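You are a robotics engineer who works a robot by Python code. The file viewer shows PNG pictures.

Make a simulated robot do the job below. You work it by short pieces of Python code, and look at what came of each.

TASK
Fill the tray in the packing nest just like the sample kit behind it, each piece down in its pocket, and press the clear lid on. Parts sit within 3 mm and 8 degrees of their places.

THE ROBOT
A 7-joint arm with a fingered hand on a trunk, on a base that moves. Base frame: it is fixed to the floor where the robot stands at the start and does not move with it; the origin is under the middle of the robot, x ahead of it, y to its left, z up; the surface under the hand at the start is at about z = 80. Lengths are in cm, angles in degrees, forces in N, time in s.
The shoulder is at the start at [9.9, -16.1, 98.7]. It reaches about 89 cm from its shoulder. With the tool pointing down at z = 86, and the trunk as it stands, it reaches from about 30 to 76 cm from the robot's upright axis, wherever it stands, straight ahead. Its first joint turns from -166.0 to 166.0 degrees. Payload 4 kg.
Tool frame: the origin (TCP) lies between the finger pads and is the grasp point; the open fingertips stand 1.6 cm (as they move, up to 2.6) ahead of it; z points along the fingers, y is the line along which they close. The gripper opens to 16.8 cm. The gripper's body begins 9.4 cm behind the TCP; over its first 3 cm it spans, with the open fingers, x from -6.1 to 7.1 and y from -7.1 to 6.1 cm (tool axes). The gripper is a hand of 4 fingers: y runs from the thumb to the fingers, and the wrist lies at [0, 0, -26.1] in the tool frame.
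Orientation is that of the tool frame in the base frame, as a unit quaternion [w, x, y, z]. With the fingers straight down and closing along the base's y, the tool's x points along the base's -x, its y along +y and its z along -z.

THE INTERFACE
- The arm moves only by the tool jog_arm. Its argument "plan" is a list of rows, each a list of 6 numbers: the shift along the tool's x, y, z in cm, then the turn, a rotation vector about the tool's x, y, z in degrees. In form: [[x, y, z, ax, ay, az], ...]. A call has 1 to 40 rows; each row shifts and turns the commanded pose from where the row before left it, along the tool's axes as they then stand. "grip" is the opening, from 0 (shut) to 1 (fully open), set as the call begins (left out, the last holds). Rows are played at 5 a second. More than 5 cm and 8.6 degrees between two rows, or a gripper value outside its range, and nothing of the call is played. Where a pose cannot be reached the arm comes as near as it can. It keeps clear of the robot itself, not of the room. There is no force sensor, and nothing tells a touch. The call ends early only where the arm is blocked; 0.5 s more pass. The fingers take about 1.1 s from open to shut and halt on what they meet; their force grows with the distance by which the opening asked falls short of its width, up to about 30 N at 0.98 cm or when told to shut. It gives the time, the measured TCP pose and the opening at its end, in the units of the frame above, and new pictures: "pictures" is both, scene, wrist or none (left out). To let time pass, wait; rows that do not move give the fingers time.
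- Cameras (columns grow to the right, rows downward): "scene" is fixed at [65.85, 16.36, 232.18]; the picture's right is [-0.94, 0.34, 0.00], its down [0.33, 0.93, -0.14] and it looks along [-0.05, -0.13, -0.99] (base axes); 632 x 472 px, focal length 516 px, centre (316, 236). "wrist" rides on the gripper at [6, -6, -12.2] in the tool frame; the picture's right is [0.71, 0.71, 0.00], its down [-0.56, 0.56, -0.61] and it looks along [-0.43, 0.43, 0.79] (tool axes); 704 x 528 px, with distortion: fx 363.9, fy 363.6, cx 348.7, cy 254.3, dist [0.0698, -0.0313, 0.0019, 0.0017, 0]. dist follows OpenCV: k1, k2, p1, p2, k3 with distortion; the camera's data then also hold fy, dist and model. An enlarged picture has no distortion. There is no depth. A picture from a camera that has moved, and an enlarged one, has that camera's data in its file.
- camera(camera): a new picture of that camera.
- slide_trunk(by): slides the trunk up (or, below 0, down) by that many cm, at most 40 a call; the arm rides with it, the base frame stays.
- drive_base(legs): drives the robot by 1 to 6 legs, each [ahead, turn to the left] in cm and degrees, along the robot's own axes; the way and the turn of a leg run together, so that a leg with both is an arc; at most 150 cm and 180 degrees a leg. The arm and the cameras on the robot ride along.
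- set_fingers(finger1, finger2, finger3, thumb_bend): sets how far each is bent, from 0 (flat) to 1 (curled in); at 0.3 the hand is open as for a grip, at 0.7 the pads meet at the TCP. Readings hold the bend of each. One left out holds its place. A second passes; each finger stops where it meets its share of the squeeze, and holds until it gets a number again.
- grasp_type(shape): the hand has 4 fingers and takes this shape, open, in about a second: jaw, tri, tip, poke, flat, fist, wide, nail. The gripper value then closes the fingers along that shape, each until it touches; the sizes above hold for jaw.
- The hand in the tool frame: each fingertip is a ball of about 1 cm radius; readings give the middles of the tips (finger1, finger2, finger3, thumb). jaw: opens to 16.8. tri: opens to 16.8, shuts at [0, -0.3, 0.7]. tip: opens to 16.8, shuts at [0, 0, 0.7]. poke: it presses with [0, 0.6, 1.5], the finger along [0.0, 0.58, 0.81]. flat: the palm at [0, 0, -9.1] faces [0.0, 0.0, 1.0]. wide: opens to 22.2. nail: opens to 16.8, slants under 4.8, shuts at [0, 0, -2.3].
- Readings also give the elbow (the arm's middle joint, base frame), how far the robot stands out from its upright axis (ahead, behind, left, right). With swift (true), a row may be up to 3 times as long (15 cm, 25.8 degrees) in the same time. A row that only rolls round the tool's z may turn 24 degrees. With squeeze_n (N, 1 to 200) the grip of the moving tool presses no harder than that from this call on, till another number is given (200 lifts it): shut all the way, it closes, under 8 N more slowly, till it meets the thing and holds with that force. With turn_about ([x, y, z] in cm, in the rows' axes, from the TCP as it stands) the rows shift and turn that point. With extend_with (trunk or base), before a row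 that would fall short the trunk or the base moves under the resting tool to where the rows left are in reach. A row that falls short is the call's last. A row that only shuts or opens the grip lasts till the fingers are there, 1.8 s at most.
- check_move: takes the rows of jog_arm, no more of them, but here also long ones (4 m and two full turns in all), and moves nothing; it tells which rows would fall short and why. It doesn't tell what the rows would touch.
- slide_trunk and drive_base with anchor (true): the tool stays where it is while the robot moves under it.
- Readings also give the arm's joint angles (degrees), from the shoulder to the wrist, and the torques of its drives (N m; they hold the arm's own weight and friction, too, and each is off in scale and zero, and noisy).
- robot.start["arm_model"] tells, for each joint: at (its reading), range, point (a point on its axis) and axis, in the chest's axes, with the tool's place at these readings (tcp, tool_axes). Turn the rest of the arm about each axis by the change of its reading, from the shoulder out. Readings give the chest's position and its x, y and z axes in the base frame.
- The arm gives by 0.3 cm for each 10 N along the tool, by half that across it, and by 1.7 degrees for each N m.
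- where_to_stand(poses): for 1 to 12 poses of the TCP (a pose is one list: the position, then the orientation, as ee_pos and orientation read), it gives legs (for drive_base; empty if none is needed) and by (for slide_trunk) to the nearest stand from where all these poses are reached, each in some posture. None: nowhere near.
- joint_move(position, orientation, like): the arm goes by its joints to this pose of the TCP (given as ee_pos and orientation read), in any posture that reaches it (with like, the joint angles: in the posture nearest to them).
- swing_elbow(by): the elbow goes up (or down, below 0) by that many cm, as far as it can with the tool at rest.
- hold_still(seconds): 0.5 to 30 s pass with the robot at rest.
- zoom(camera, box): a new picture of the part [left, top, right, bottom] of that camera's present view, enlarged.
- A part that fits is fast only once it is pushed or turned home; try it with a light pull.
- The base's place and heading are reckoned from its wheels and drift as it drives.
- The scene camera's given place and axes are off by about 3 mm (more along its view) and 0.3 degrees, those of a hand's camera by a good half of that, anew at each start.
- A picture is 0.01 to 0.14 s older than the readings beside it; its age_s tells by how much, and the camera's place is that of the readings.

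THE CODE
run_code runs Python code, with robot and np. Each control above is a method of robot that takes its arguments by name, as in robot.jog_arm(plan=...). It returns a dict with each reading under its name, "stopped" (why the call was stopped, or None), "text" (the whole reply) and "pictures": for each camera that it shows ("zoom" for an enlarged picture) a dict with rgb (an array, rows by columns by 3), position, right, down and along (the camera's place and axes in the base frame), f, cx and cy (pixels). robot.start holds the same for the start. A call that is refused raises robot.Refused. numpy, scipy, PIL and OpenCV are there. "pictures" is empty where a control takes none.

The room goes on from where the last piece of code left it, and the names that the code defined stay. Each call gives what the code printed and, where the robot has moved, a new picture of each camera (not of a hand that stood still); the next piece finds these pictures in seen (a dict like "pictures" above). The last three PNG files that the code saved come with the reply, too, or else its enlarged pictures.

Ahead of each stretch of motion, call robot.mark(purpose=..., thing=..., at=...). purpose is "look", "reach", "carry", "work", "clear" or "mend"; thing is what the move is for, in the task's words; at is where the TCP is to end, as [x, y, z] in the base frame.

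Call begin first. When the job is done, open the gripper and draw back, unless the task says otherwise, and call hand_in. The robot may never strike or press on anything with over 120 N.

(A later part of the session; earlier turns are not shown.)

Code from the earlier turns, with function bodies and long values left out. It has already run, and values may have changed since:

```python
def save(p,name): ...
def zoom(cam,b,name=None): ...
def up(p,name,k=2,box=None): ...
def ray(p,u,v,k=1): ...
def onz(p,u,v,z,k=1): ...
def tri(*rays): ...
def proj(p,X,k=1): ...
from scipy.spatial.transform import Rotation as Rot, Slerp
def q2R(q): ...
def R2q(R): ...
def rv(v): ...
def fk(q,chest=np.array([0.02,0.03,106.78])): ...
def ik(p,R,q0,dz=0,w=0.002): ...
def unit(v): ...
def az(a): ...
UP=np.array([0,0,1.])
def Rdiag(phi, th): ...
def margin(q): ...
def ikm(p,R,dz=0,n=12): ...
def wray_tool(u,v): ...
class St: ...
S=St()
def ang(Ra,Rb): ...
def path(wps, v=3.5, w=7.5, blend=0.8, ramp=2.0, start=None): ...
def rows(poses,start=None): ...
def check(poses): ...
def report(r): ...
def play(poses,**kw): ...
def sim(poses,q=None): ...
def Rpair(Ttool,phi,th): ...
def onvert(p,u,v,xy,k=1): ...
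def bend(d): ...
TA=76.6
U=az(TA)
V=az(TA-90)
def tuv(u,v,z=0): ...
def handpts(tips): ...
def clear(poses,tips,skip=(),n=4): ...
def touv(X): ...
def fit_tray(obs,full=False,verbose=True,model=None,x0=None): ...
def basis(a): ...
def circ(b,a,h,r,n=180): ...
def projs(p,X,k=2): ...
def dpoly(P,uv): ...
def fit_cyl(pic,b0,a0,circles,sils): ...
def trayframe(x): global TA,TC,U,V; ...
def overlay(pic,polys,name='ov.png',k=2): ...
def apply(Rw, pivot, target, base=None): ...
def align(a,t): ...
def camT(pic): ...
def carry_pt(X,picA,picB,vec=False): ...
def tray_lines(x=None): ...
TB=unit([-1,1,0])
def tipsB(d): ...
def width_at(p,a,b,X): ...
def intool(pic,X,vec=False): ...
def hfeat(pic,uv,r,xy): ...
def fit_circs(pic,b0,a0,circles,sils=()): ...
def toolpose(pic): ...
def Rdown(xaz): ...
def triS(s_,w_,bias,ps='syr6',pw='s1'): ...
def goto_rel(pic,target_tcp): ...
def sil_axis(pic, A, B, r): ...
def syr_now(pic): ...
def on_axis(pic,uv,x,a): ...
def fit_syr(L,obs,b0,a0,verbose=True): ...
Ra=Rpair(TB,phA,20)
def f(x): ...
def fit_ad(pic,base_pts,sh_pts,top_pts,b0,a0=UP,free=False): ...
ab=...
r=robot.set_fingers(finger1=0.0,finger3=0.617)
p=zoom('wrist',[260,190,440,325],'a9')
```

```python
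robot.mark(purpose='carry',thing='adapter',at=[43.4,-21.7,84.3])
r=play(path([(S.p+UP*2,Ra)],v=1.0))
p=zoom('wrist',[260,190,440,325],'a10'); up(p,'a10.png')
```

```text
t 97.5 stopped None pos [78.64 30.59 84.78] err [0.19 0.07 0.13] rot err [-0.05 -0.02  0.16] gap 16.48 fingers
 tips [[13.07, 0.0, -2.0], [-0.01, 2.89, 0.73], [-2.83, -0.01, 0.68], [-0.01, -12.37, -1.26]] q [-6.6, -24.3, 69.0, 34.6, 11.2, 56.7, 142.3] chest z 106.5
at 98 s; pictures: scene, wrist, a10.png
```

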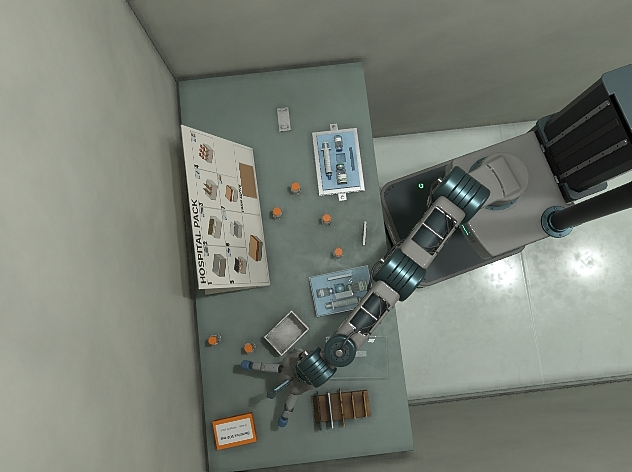

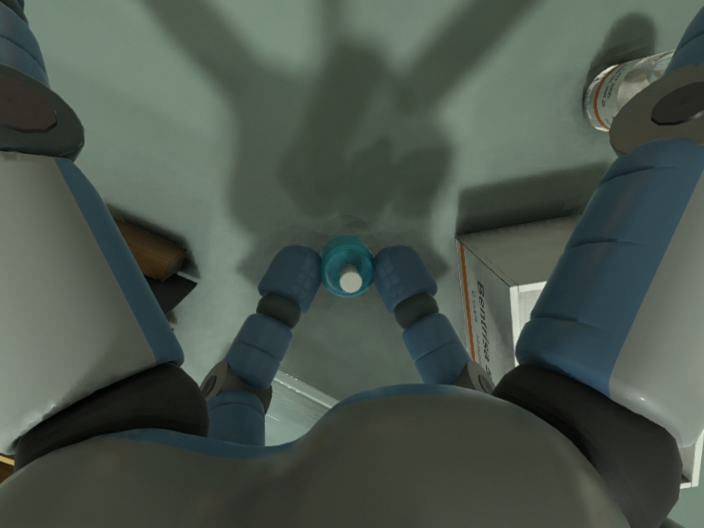

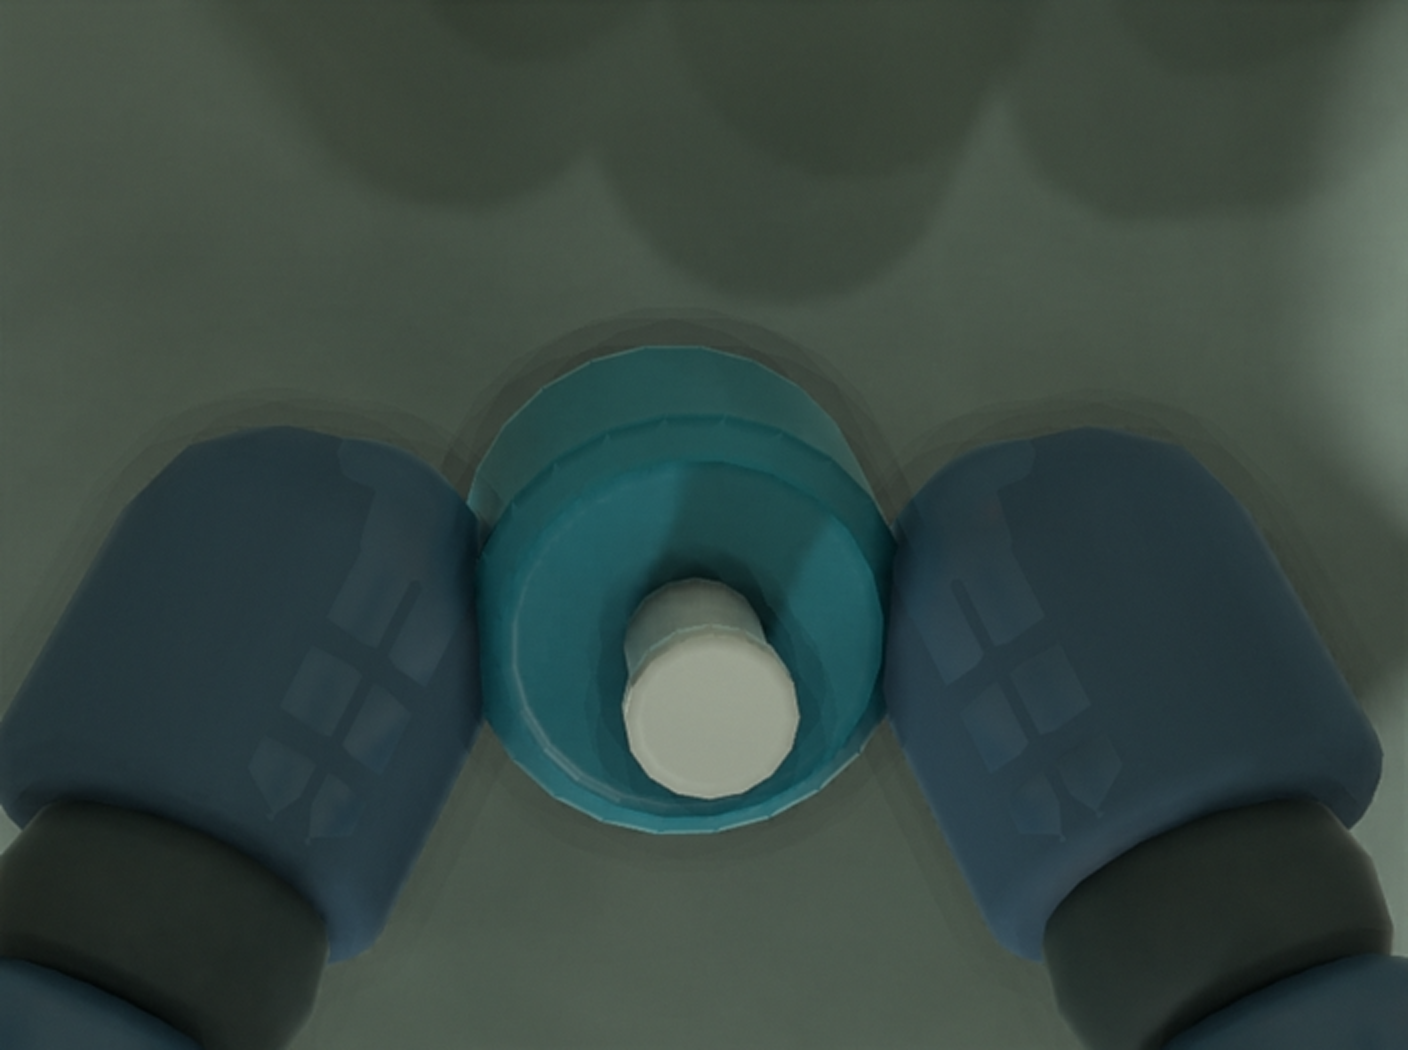

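```python
ab,aa=fit_ad('a10',[(675,344),(540,391),(808,393)],[(693,415),(553,462),(835,464),(690,834),(560,795),(820,796)],[(623,712),(800,712),(711,799),(711,625)],ab+UP*2,UP,True)
print(ab,aa,'tilt',np.degrees(np.arccos(aa[2])))
abt=intool('a10',ab); aat=intool('a10',aa,True)
RpA=Rpair(TB,TA+180,20); print('axis at place',RpA@aat@np.c_[U,V,UP])
RpA=Rot.from_rotvec(0.4*Rot.from_matrix(align(RpA@aat,UP)).as_rotvec()).as_matrix()@RpA
ppA=tuv(-0.685,-0.82,1.0)-RpA@abt
tipsnow=S.r['fingertips']
print([touv(ppA+RpA@np.array(t)) for t in tipsnow])
ps=path([(S.p+UP*7,Ra,2.5),(np.array([72,24,96.]),Rpair(TB,200,20)),(np.array([50,-12,94.]),Rpair(TB,245,20)),(ppA+UP*5,RpA),(ppA,RpA,1.5)],v=4.2,w=7)
print(len(ps),check(ps).split('\n')[0],sim(ps),clear(ps,tipsnow,skip=('adapter',)),clear([(ppA-UP*1.2,RpA)],tipsnow))
```

```text
res [2.2 2.4 0.6 2.  0.6 4.  0.2 3.1 3.8 0.8 0.7 2.6 5. ]
[76.59 30.19 82.24] [ 0.02 -0.08  1.  ] tilt 4.607748089426351
axis at place [-0.    0.08  1.  ]
[array([9.27, 8.3 , 8.83]), array([-0.42,  1.32,  2.17]), array([-0.38, -2.73,  2.1 ]), array([ 9.05, -9.65,  7.36])]
24 every row is in reach (array([ 86., -58.,  27., 112., -27.,  41.,  48.]), np.float64(0.0)) [('sy', (0.6, 23, 7)), ('gv', (0.89, 23, 7)), ('tray', (1.13, 23, 14)), ('box', (1.18, 0, 10))] [('tray', (-0.07, 0, 14)), ('sy', (0.26, 0, 7)), ('nest', (0.56, 0, 14)), ('gv', (0.85, 0, 7))]
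at 98 s; pictures: scene, wrist
```

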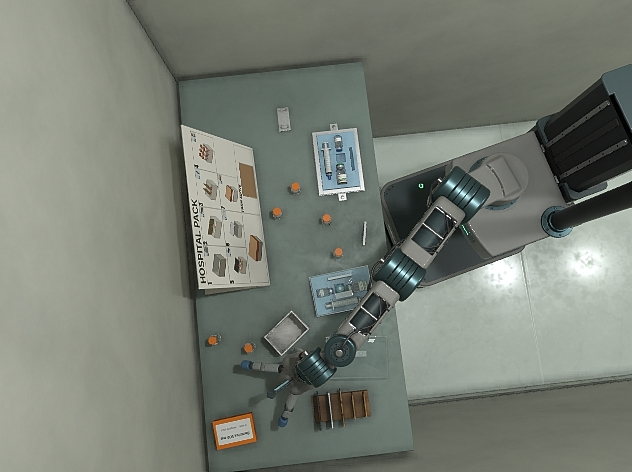

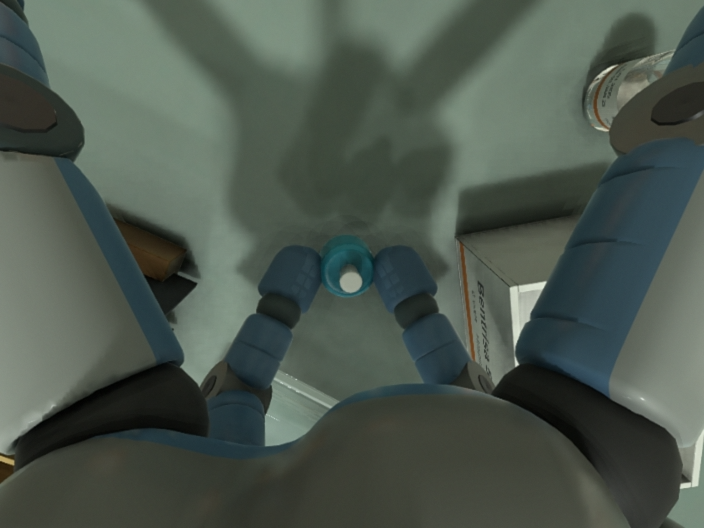

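```python
r=play(ps)
p=zoom('wrist',[260,190,440,325],'a11'); up(p,'a11.png')
p=zoom('wrist',[170,40,550,325],'a11c'); up(p,'a11c.png')
```

```text
t 102.6 stopped None pos [ 43.54 -21.87  85.41] err [0.07 0.2  0.11] rot err [0.07 0.14 0.14] gap 16.48 fingers
 tips [[13.07, 0.0, -2.0], [-0.01, 2.89, 0.73], [-2.83, -0.01, 0.68], [-0.01, -12.37, -1.26]] q [88.1, -60.8, 28.0, 110.5, -26.9, 41.4, 48.9] chest z 106.83
at 103 s; pictures: scene, wrist, a11.png, a11c.png
```

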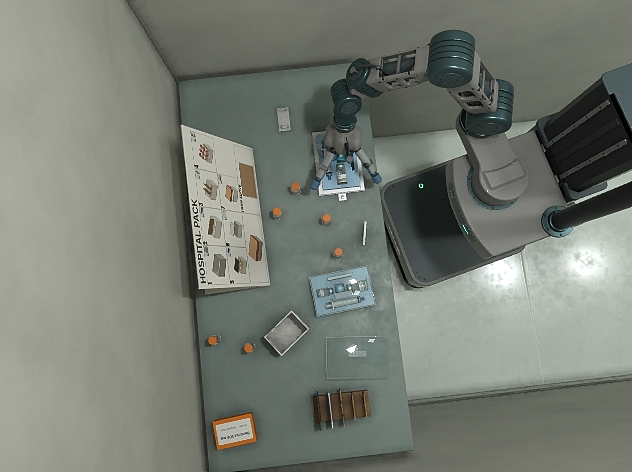

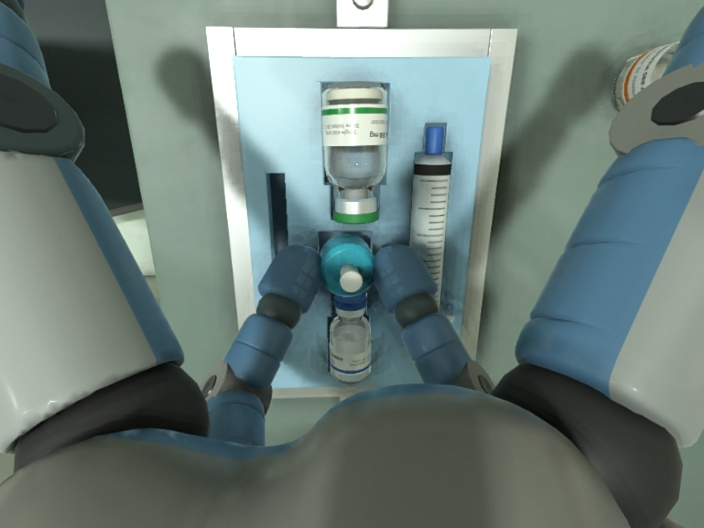

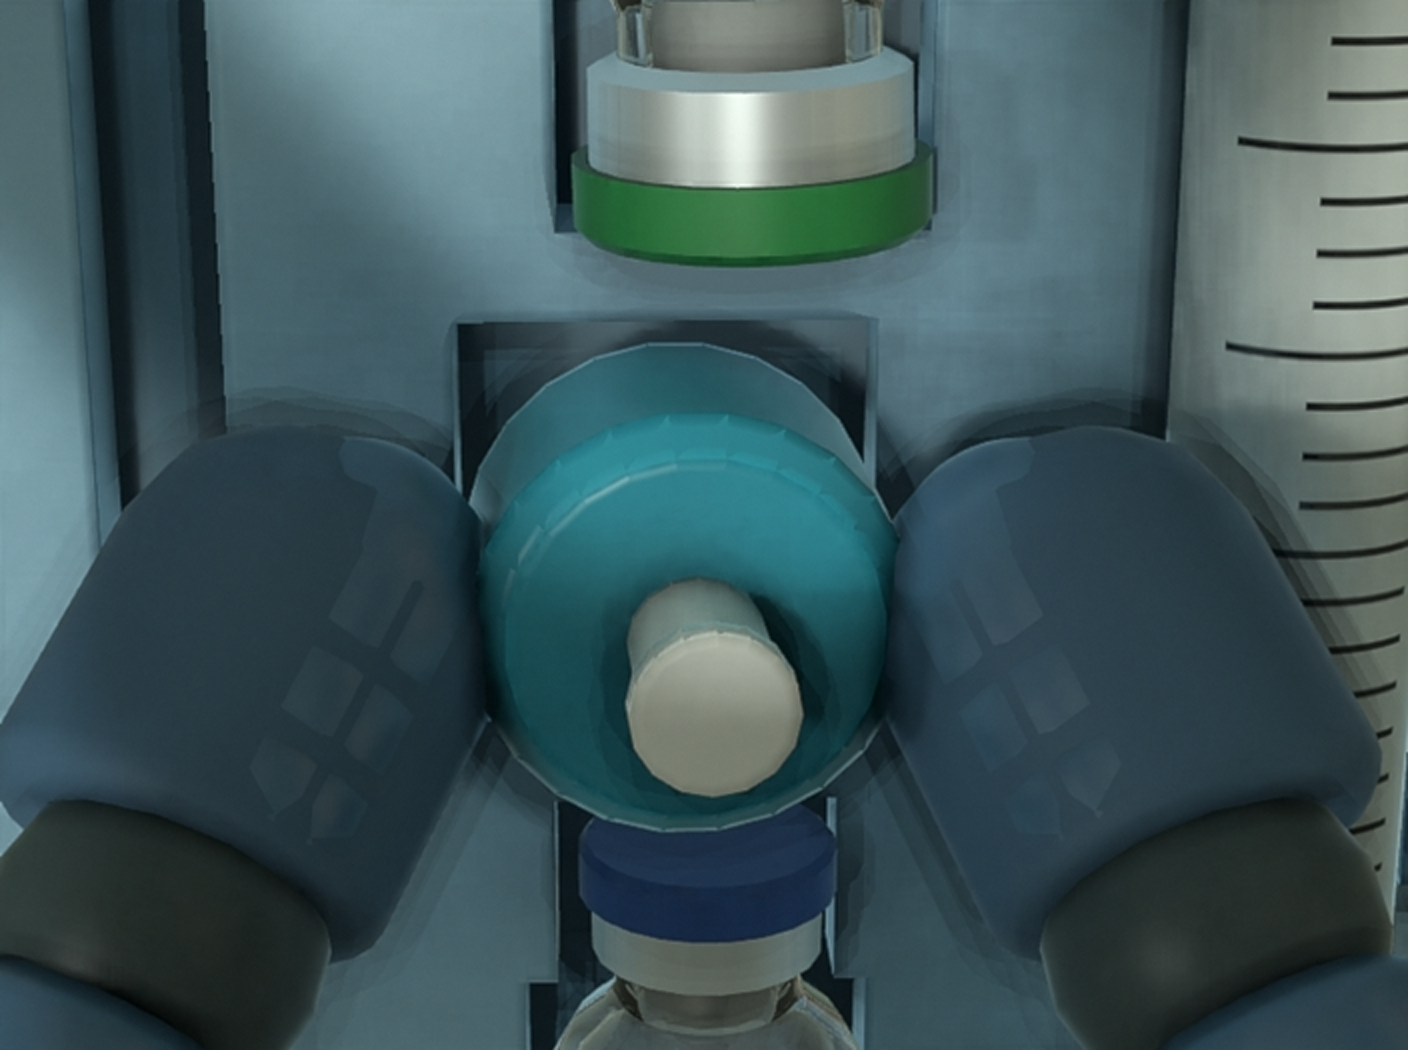

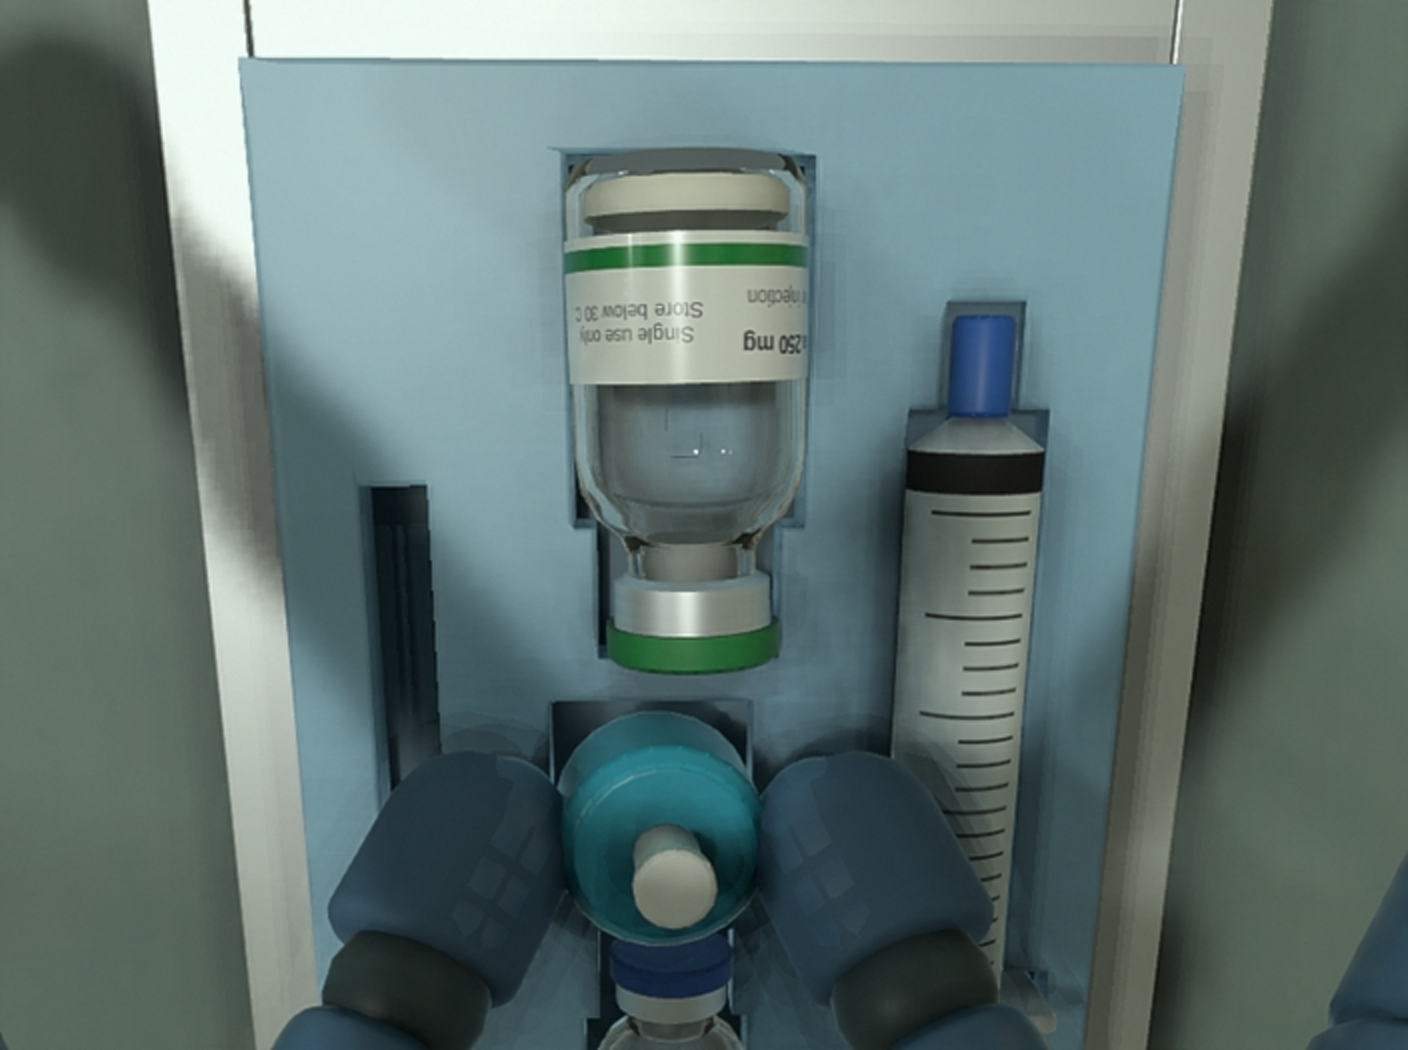

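```python
obsa=[('a11',dict(a3=(449,317),a4=(879,317),g_nr=(553,232),b_nr=(552,799),b_nl=(838,798),b_sr=(523,982),b_sl=(872,979))),
('a11c',dict(trb=(239,57),tlb=(1185,66),gl=(818,155),g_sr=(572,526),g_sl=(805,527),s4=(946,301),s3=(1028,302),s6=(907,409),s5=(1050,410),l3=(357,484),l4=(428,485)))]
xa,res=fit_tray(obsa); trayframe(xa)
ab1,aa1=fit_ad('a11',[(675,342),(540,389),(808,391)],[(695,413),(555,460),(837,463),(692,832),(562,794),(822,795)],[(626,710),(803,710),(714,797),(714,623)],carry_pt(ab,'a10','a11'),carry_pt(aa,'a10','a11',True),True)
print('base',touv(ab1),'mid',touv(ab1+0.8*aa1),'axis',aa1@np.c_[U,V,UP],'rigid',touv(carry_pt(ab,'a10','a11')))
pm,Rm=toolpose('a11'); print('tips',[touv(pm+Rm@np.array(t)) for t in S.r['fingertips']])
```

```text
fit [ 43.83 -23.5   81.69  76.24] rms 2.88 max 7.2
res [2.4 2.7 0.7 1.9 0.7 4.6 0.7 3.2 4.8 0.9 0.6 2.4 5.1]
base [-0.47 -0.8   1.02] mid [-0.48 -0.75  1.82] axis [-0.    0.06  1.  ] rigid [-0.49 -0.8   1.01]
tips [array([9.47, 8.31, 8.85]), array([-0.22,  1.34,  2.19]), array([-0.19, -2.7 ,  2.12]), array([ 9.22, -9.64,  7.39])]
at 103 s; pictures: none, as the robot has not moved
```

```python
tgt=S.p-U*0.2-V*0.05-UP*1.08
r=play(path([(tgt+UP*0.5,RpA),(tgt,RpA)],v=0.35,blend=0.4))
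p=zoom('wrist',[260,190,440,325],'a12'); up(p,'a12.png')
p=zoom('wrist',[170,40,550,325],'a12c'); up(p,'a12c.png')
```

```text
t 104.1 stopped None pos [ 43.37 -22.17  84.45] err [-0.01  0.08  0.23] rot err [0.04 0.25 0.15] gap 16.48 fingers
 tips [[13.07, 0.0, -2.0], [-0.01, 2.89, 0.73], [-2.83, -0.01, 0.68], [-0.01, -12.37, -1.26]] q [88.3, -60.7, 29.2, 110.8, -26.3, 40.1, 47.7] chest z 106.83
at 104 s; pictures: scene, wrist, a12.png, a12c.png
```

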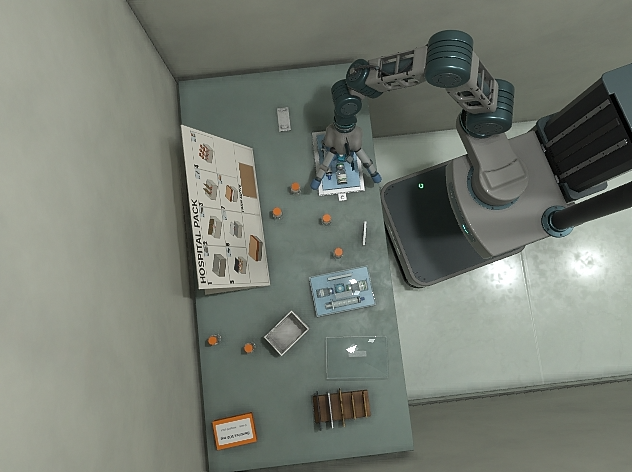

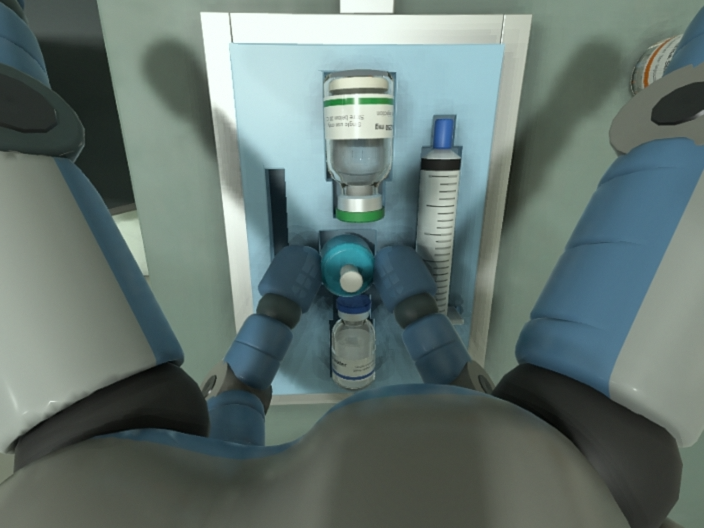

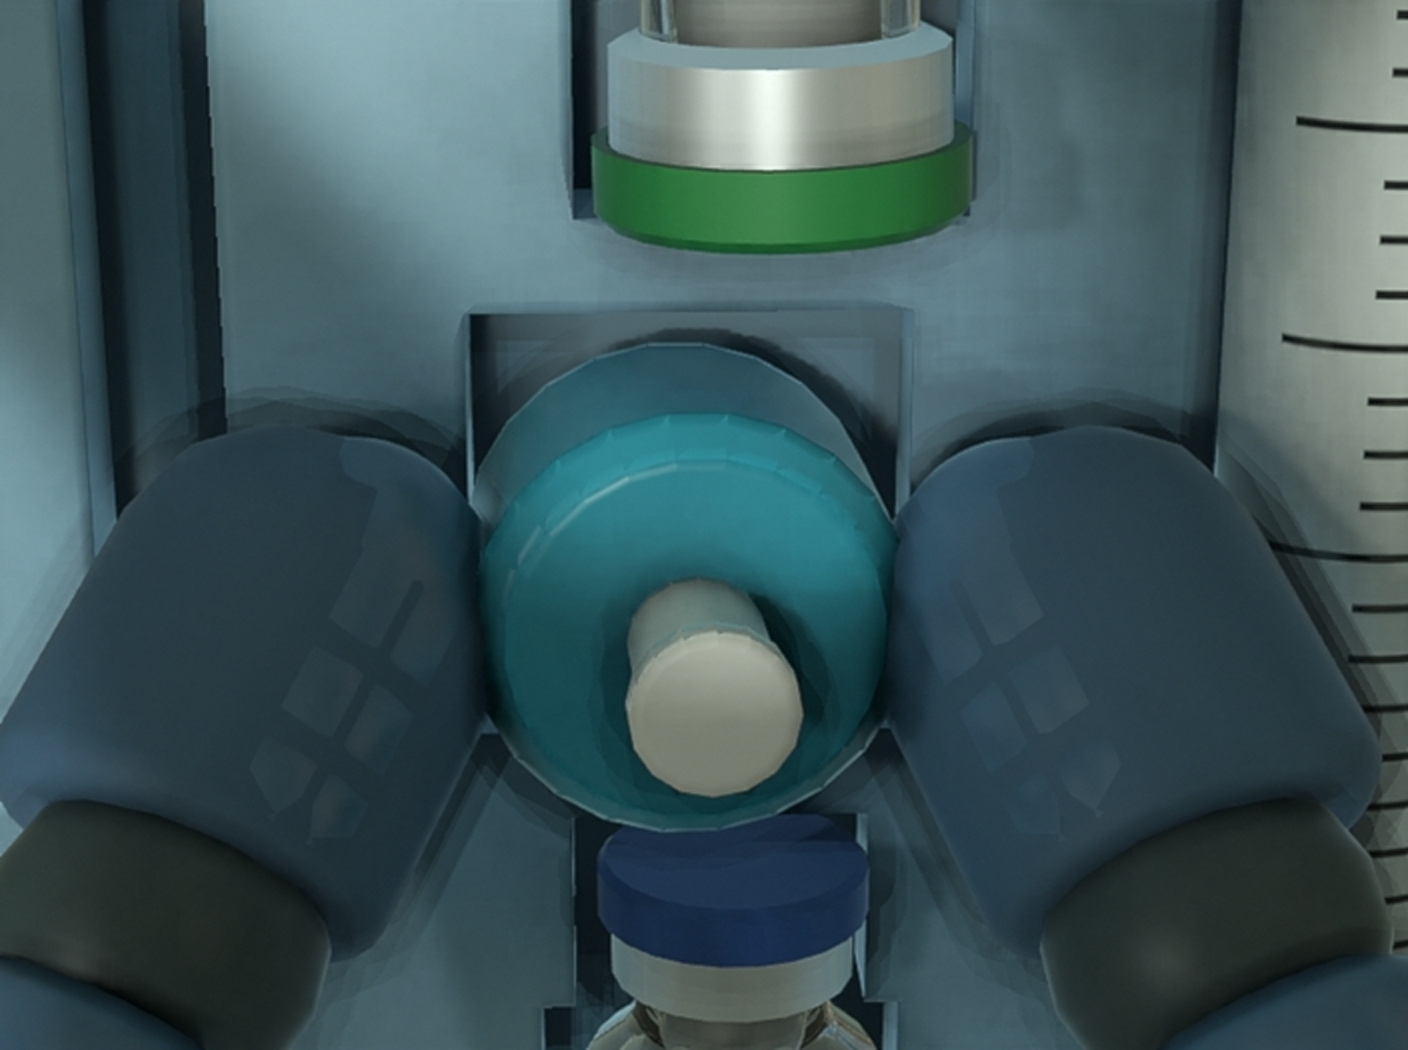

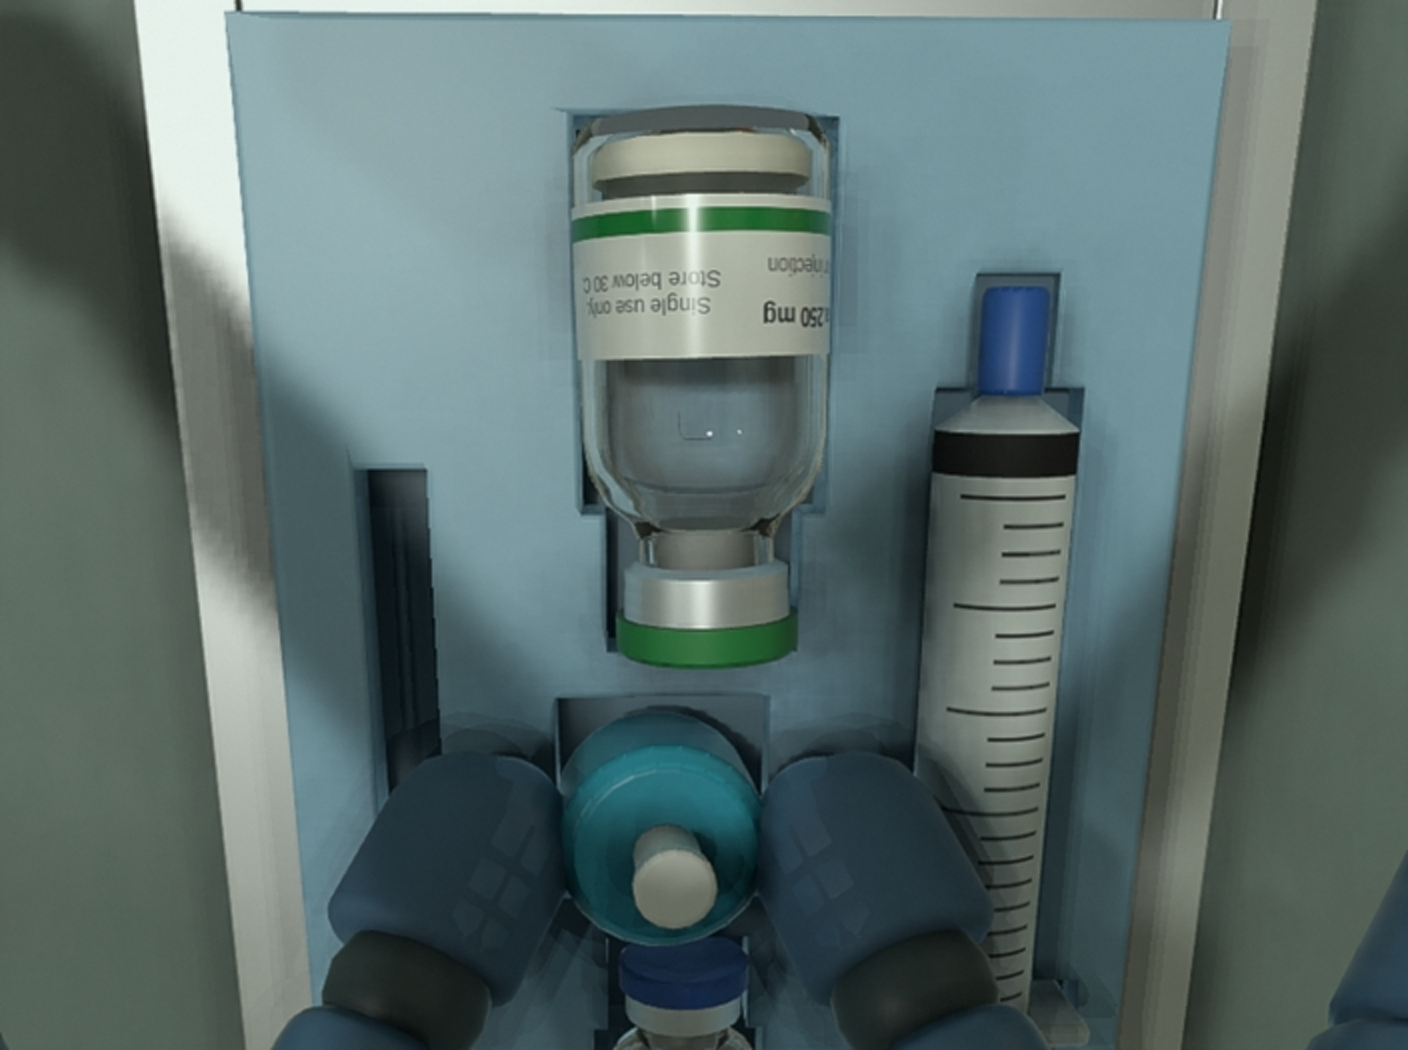

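```python
obsa=[('a12',dict(a3=(462,309),a4=(913,309),g_nr=(571,218),b_nr=(570,814),b_nl=(872,813),b_sr=(539,1007),b_sl=(904,1003))),
('a12c',dict(trb=(226,11),tlb=(1232,20),gl=(842,116),g_sr=(578,514),g_sl=(828,513),s4=(975,272),s3=(1063,273),s6=(933,388),s5=(1086,388),l3=(353,465),l4=(427,467)))]
xa,res=fit_tray(obsa); trayframe(xa)
bb_=touv(carry_pt(ab1,'a11','a12')); print(bb_)
pm,Rm=toolpose('a12'); tz=[touv(pm+Rm@np.array(t)) for t in S.r['fingertips']]; print(tz)
d_=U*(-0.66-bb_[0])+V*(-0.84-bb_[1])-UP*min(0.3,max(0,min(tz[1][2],tz[2][2])-0.95)); print(d_)
r=play([(S.p+d_*[1,1,0.3],RpA),(S.p+d_,RpA)])
p=zoom('wrist',[260,190,440,325],'a13'); up(p,'a13.png')
```

```text
fit [ 43.92 -23.4   81.76  76.23] rms 3.04 max 7.3
[-0.76 -0.93  0.11]
[array([9.19, 8.18, 7.93]), array([-0.5 ,  1.21,  1.28]), array([-0.47, -2.84,  1.2 ]), array([ 8.95, -9.78,  6.45])]
[ 0.11  0.08 -0.25]
t 104.7 stopped None pos [ 43.38 -22.1   84.47] err [-0.11  0.08  0.51] rot err [-0.01  0.    0.11] gap 16.48 fingers
 tips [[13.07, 0.0, -2.0], [-0.01, 2.89, 0.73], [-2.79, -0.01, 0.61], [-0.01, -12.37, -1.26]] q [88.1, -60.7, 29.3, 110.8, -26.1, 39.8, 47.8] chest z 106.84
at 105 s; pictures: scene, wrist, a13.png
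```

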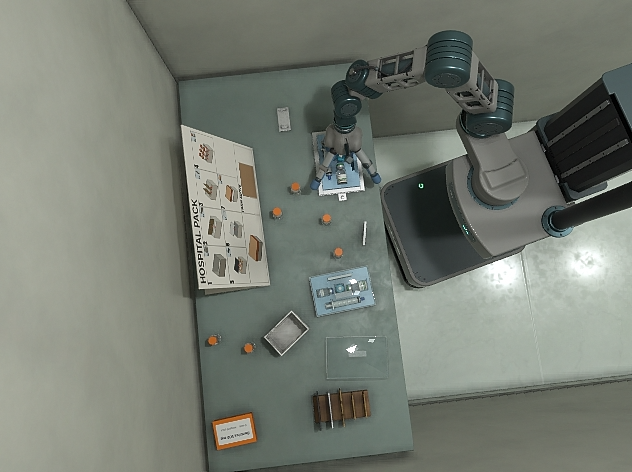

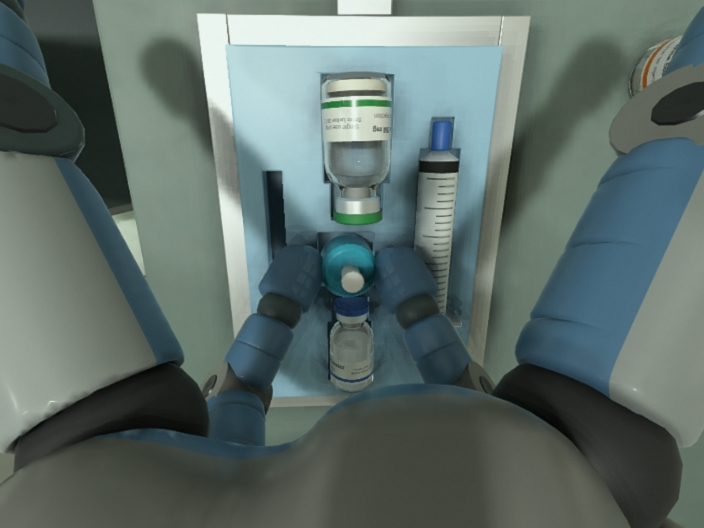

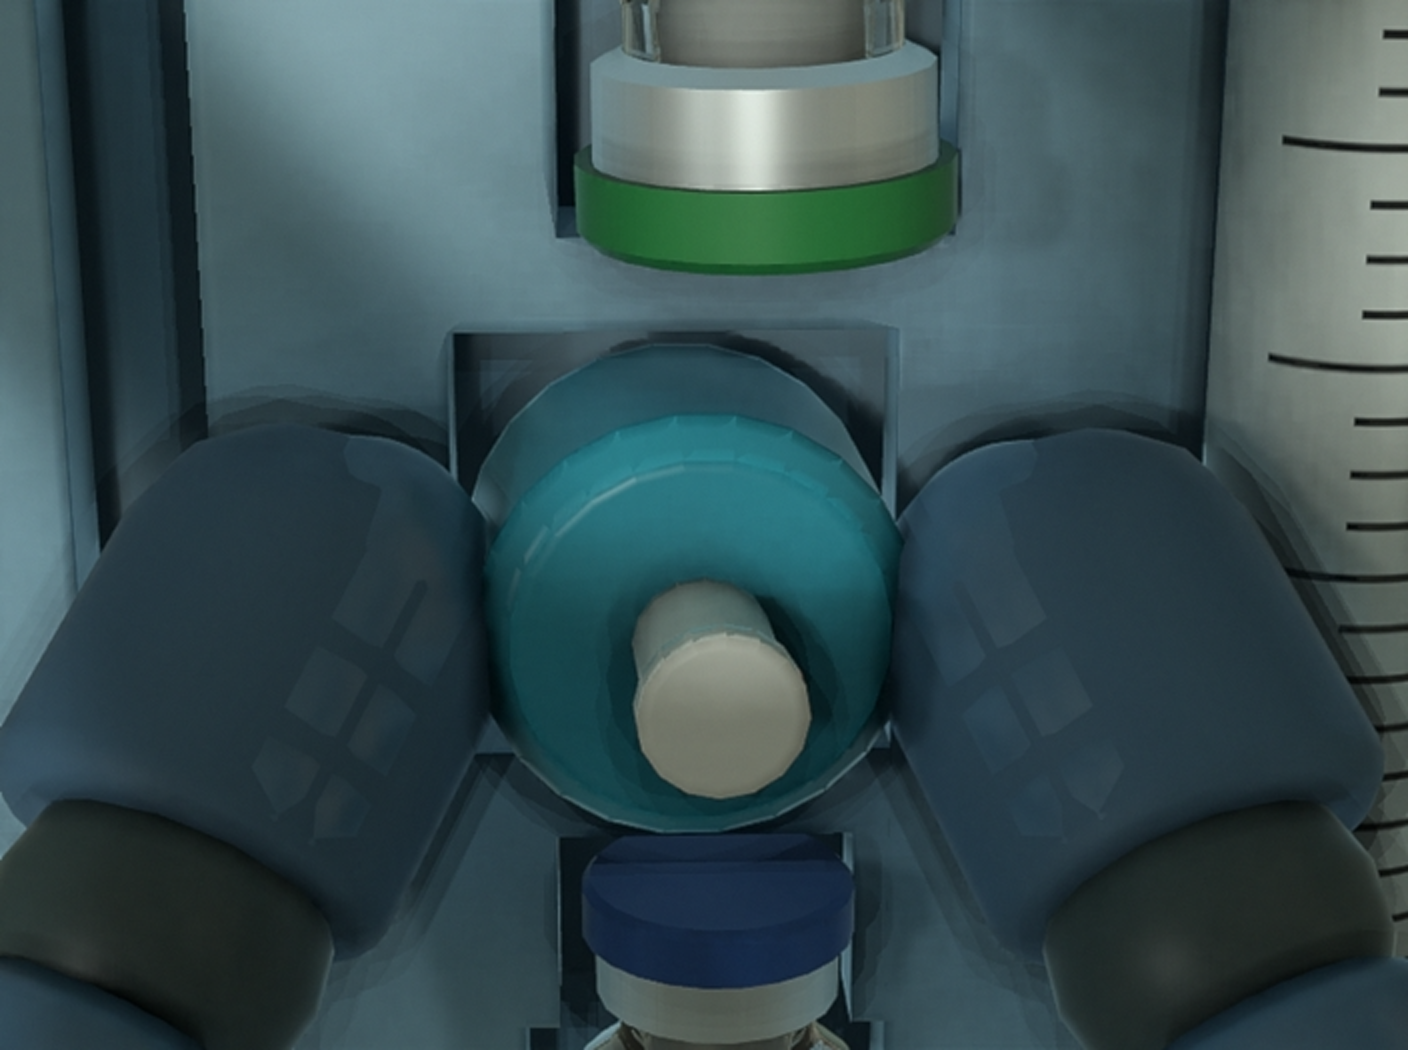

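```python
robot.mark(purpose='clear',thing='adapter',at=[float(x) for x in S.p+UP*7])
r=robot.set_fingers(finger2=0.58,finger3=0.58); S.r=r; report(r)
p=zoom('wrist',[260,190,440,325],'a14'); up(p,'a14.png')
```

```text
t 106.0 stopped None pos [ 43.37 -22.02  84.42] err [-0.12  0.16  0.46] rot err [ 0.02 -0.11  0.09] gap 16.48 fingers
 tips [[13.07, 0.0, -2.0], [0.05, 3.42, 0.71], [-3.23, -0.02, 0.62], [-0.01, -12.37, -1.26]] q [88.1, -60.8, 29.2, 110.9, -26.1, 39.8, 47.8] chest z 106.84
at 106 s; pictures: scene, wrist, a14.png
```

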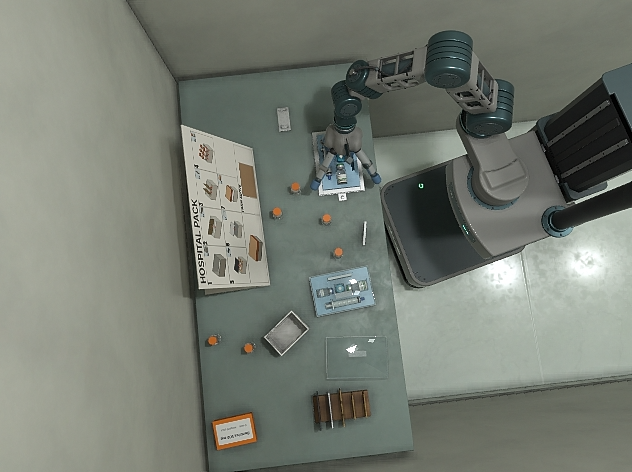

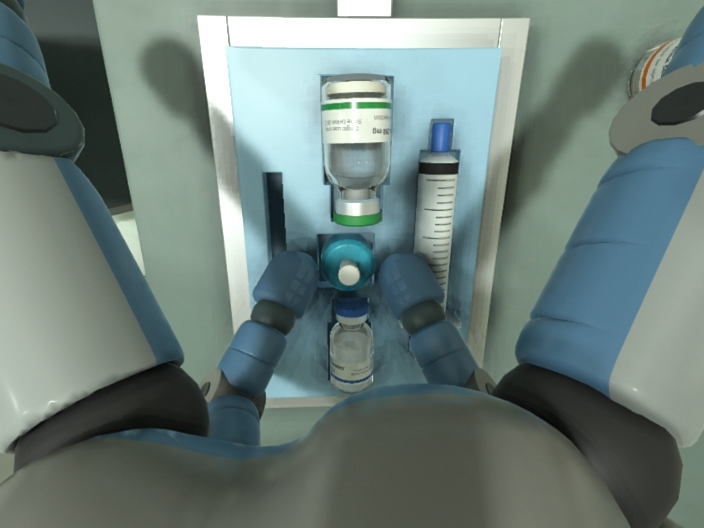

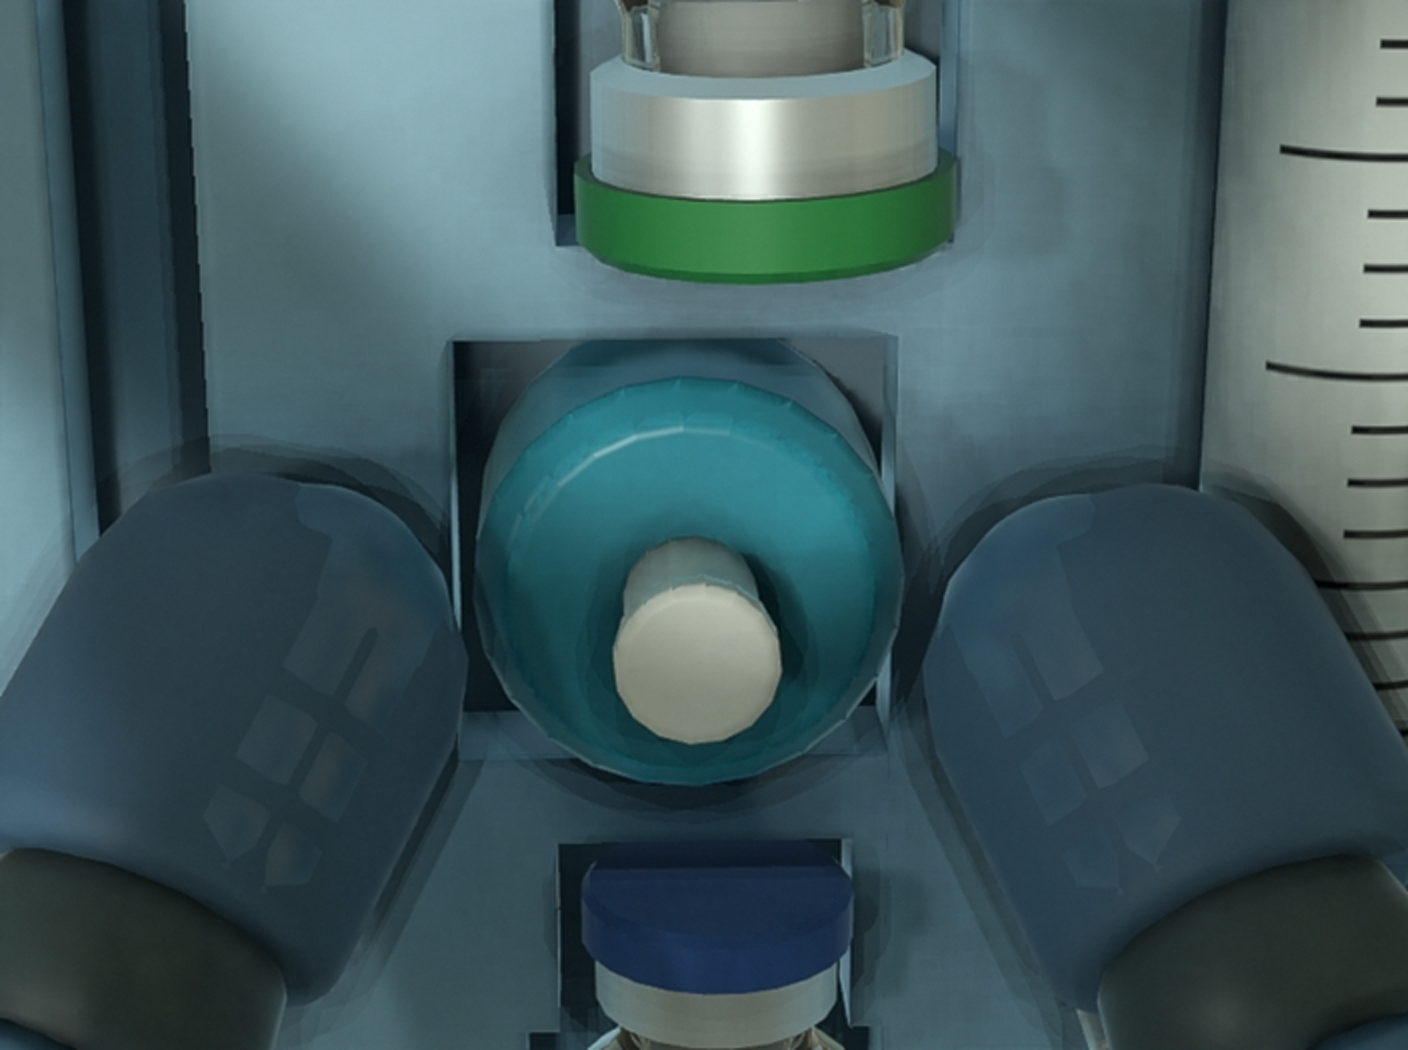

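```python
obsa=[('a14',dict(a3=(445,338),a4=(898,337),g_nr=(555,246),b_nr=(553,842),b_nl=(855,839),b_sr=(523,1032),a2=(459,759)))]
xa,res=fit_tray(obsa); trayframe(xa)
b_,a_=fit_circs('a14',tuv(-0.68,-0.8,-0.85),UP,[(1.47,1.30,[(688,377),(552,425),(825,425),(690,786),(560,745),(820,747),(476,580),(904,580)]),(2.77,0.48,[(612,660),(781,660),(697,744),(697,577)])])
print(touv(b_),a_@np.c_[U,V,UP])
trayframe([43.92,-23.46,81.79,76.35])
LC=np.array([44.66,0.05,80.05]); LA=65.0
for th in (20,25,30):
    Rl=Rpair(TB,LA+180,th); offL=TB*1.33+np.array([0,0,0.7]); pl=LC-az(LA)*1.8+UP*2.2-Rl@offL
    Rq=Rpair(TB,TA+180,th); pq=tuv(-1.8,-4.14,1.25)-Rq@offL
    print(th,clear([(pl,Rl)],tipsB(2.45),skip=('leaf',)),clear([(pq,Rq)],tipsB(2.3)))
```

```text
fit [ 43.78 -23.51  81.93  76.39] rms 2.79 max 6.4
res [1.3 1.6 2.1 0.9 1.1 2.  1.  1.4 1.6 0.8 3.3 2.3]
[-0.72 -0.71 -0.83] [ 0.02 -0.01  1.  ]
20 [('o4', (0.7, 0, 0)), ('table', (1.11, 0, 7)), ('sample', (5.08, 0, 0)), ('o3', (5.38, 0, 10))] [('bv', (0.02, 0, 8)), ('tray', (0.16, 0, 7)), ('nest', (0.79, 0, 7)), ('table', (1.94, 0, 7))]
25 [('table', (1.08, 0, 7)), ('o4', (1.45, 0, 0)), ('o3', (5.51, 0, 10)), ('sample', (5.91, 0, 0))] [('bv', (-0.11, 0, 8)), ('tray', (0.13, 0, 7)), ('nest', (0.76, 0, 7)), ('table', (1.91, 0, 7))]
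30 [('table', (1.05, 0, 7)), ('o4', (2.15, 0, 0)), ('o3', (5.63, 0, 10)), ('nest', (5.69, 0, 10))] [('bv', (-0.26, 0, 8)), ('tray', (0.11, 0, 7)), ('nest', (0.74, 0, 7)), ('table', (1.89, 0, 7))]
at 106 s; pictures: none, as the robot has not moved
```

```python
r=play(path([(S.p+UP*5,S.R)],v=2.2,ramp=1.5),squeeze_n=20)
Rl=Rpair(TB,LA+180,23); offL=TB*1.33+np.array([0,0,0.7]); pl=LC-az(LA)*1.8+UP*2.2-Rl@offL
robot.mark(purpose='reach',thing='leaflet',at=[float(x) for x in pl])
robot.set_fingers(finger1=0.0,finger2=0.628,finger3=0.628,thumb_bend=0.05)
ps=path([((S.p+pl)/2*[1,1,0]+UP*91,Rpair(TB,250,22)),(pl+UP*4.2,Rl,2.5)],v=3.2)
print(check(ps).split('\n')[0],clear(ps,tipsB(2.5)))
r=play(ps); print(r['bend'])
p=zoom('wrist',[250,90,450,290],'l1'); up(p,'l1.png')
p=zoom('wrist',[200,0,560,200],'l1b'); up(p,'l1b.png')
```

```text
t 107.1 stopped None pos [ 43.56 -21.9   89.02] err [0.07 0.28 0.06] rot err [-0.01  0.    0.11] gap 16.06 fingers
 tips [[12.52, -0.04, -1.51], [0.04, 3.56, 0.76], [-3.63, 0.0, 0.67], [-0.01, -12.37, -1.26]] q [88.9, -61.1, 23.5, 108.3, -29.9, 47.3, 52.9] chest z 106.59
every row is in reach [('leaf', (2.7, 9, 7)), ('gv', (3.39, 0, 14)), ('sy', (4.18, 0, 7)), ('bv', (4.73, 0, 14))]
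t 110.4 stopped None pos [44.37 -0.4  87.91] err [0.07 0.32 0.3 ] rot err [-0.23 -0.24  0.03] gap 16.14 fingers
 tips [[12.5, -0.05, -1.41], [-0.04, 2.65, 0.67], [-2.66, -0.01, 0.66], [0.06, -12.42, -1.41]] q [72.5, -79.4, 12.0, 128.9, -21.1, 24.7, 88.2] chest z 106.59
[0.04, 0.62, 0.62, 0.05]
at 110 s; pictures: scene, wrist, l1.png, l1b.png
```

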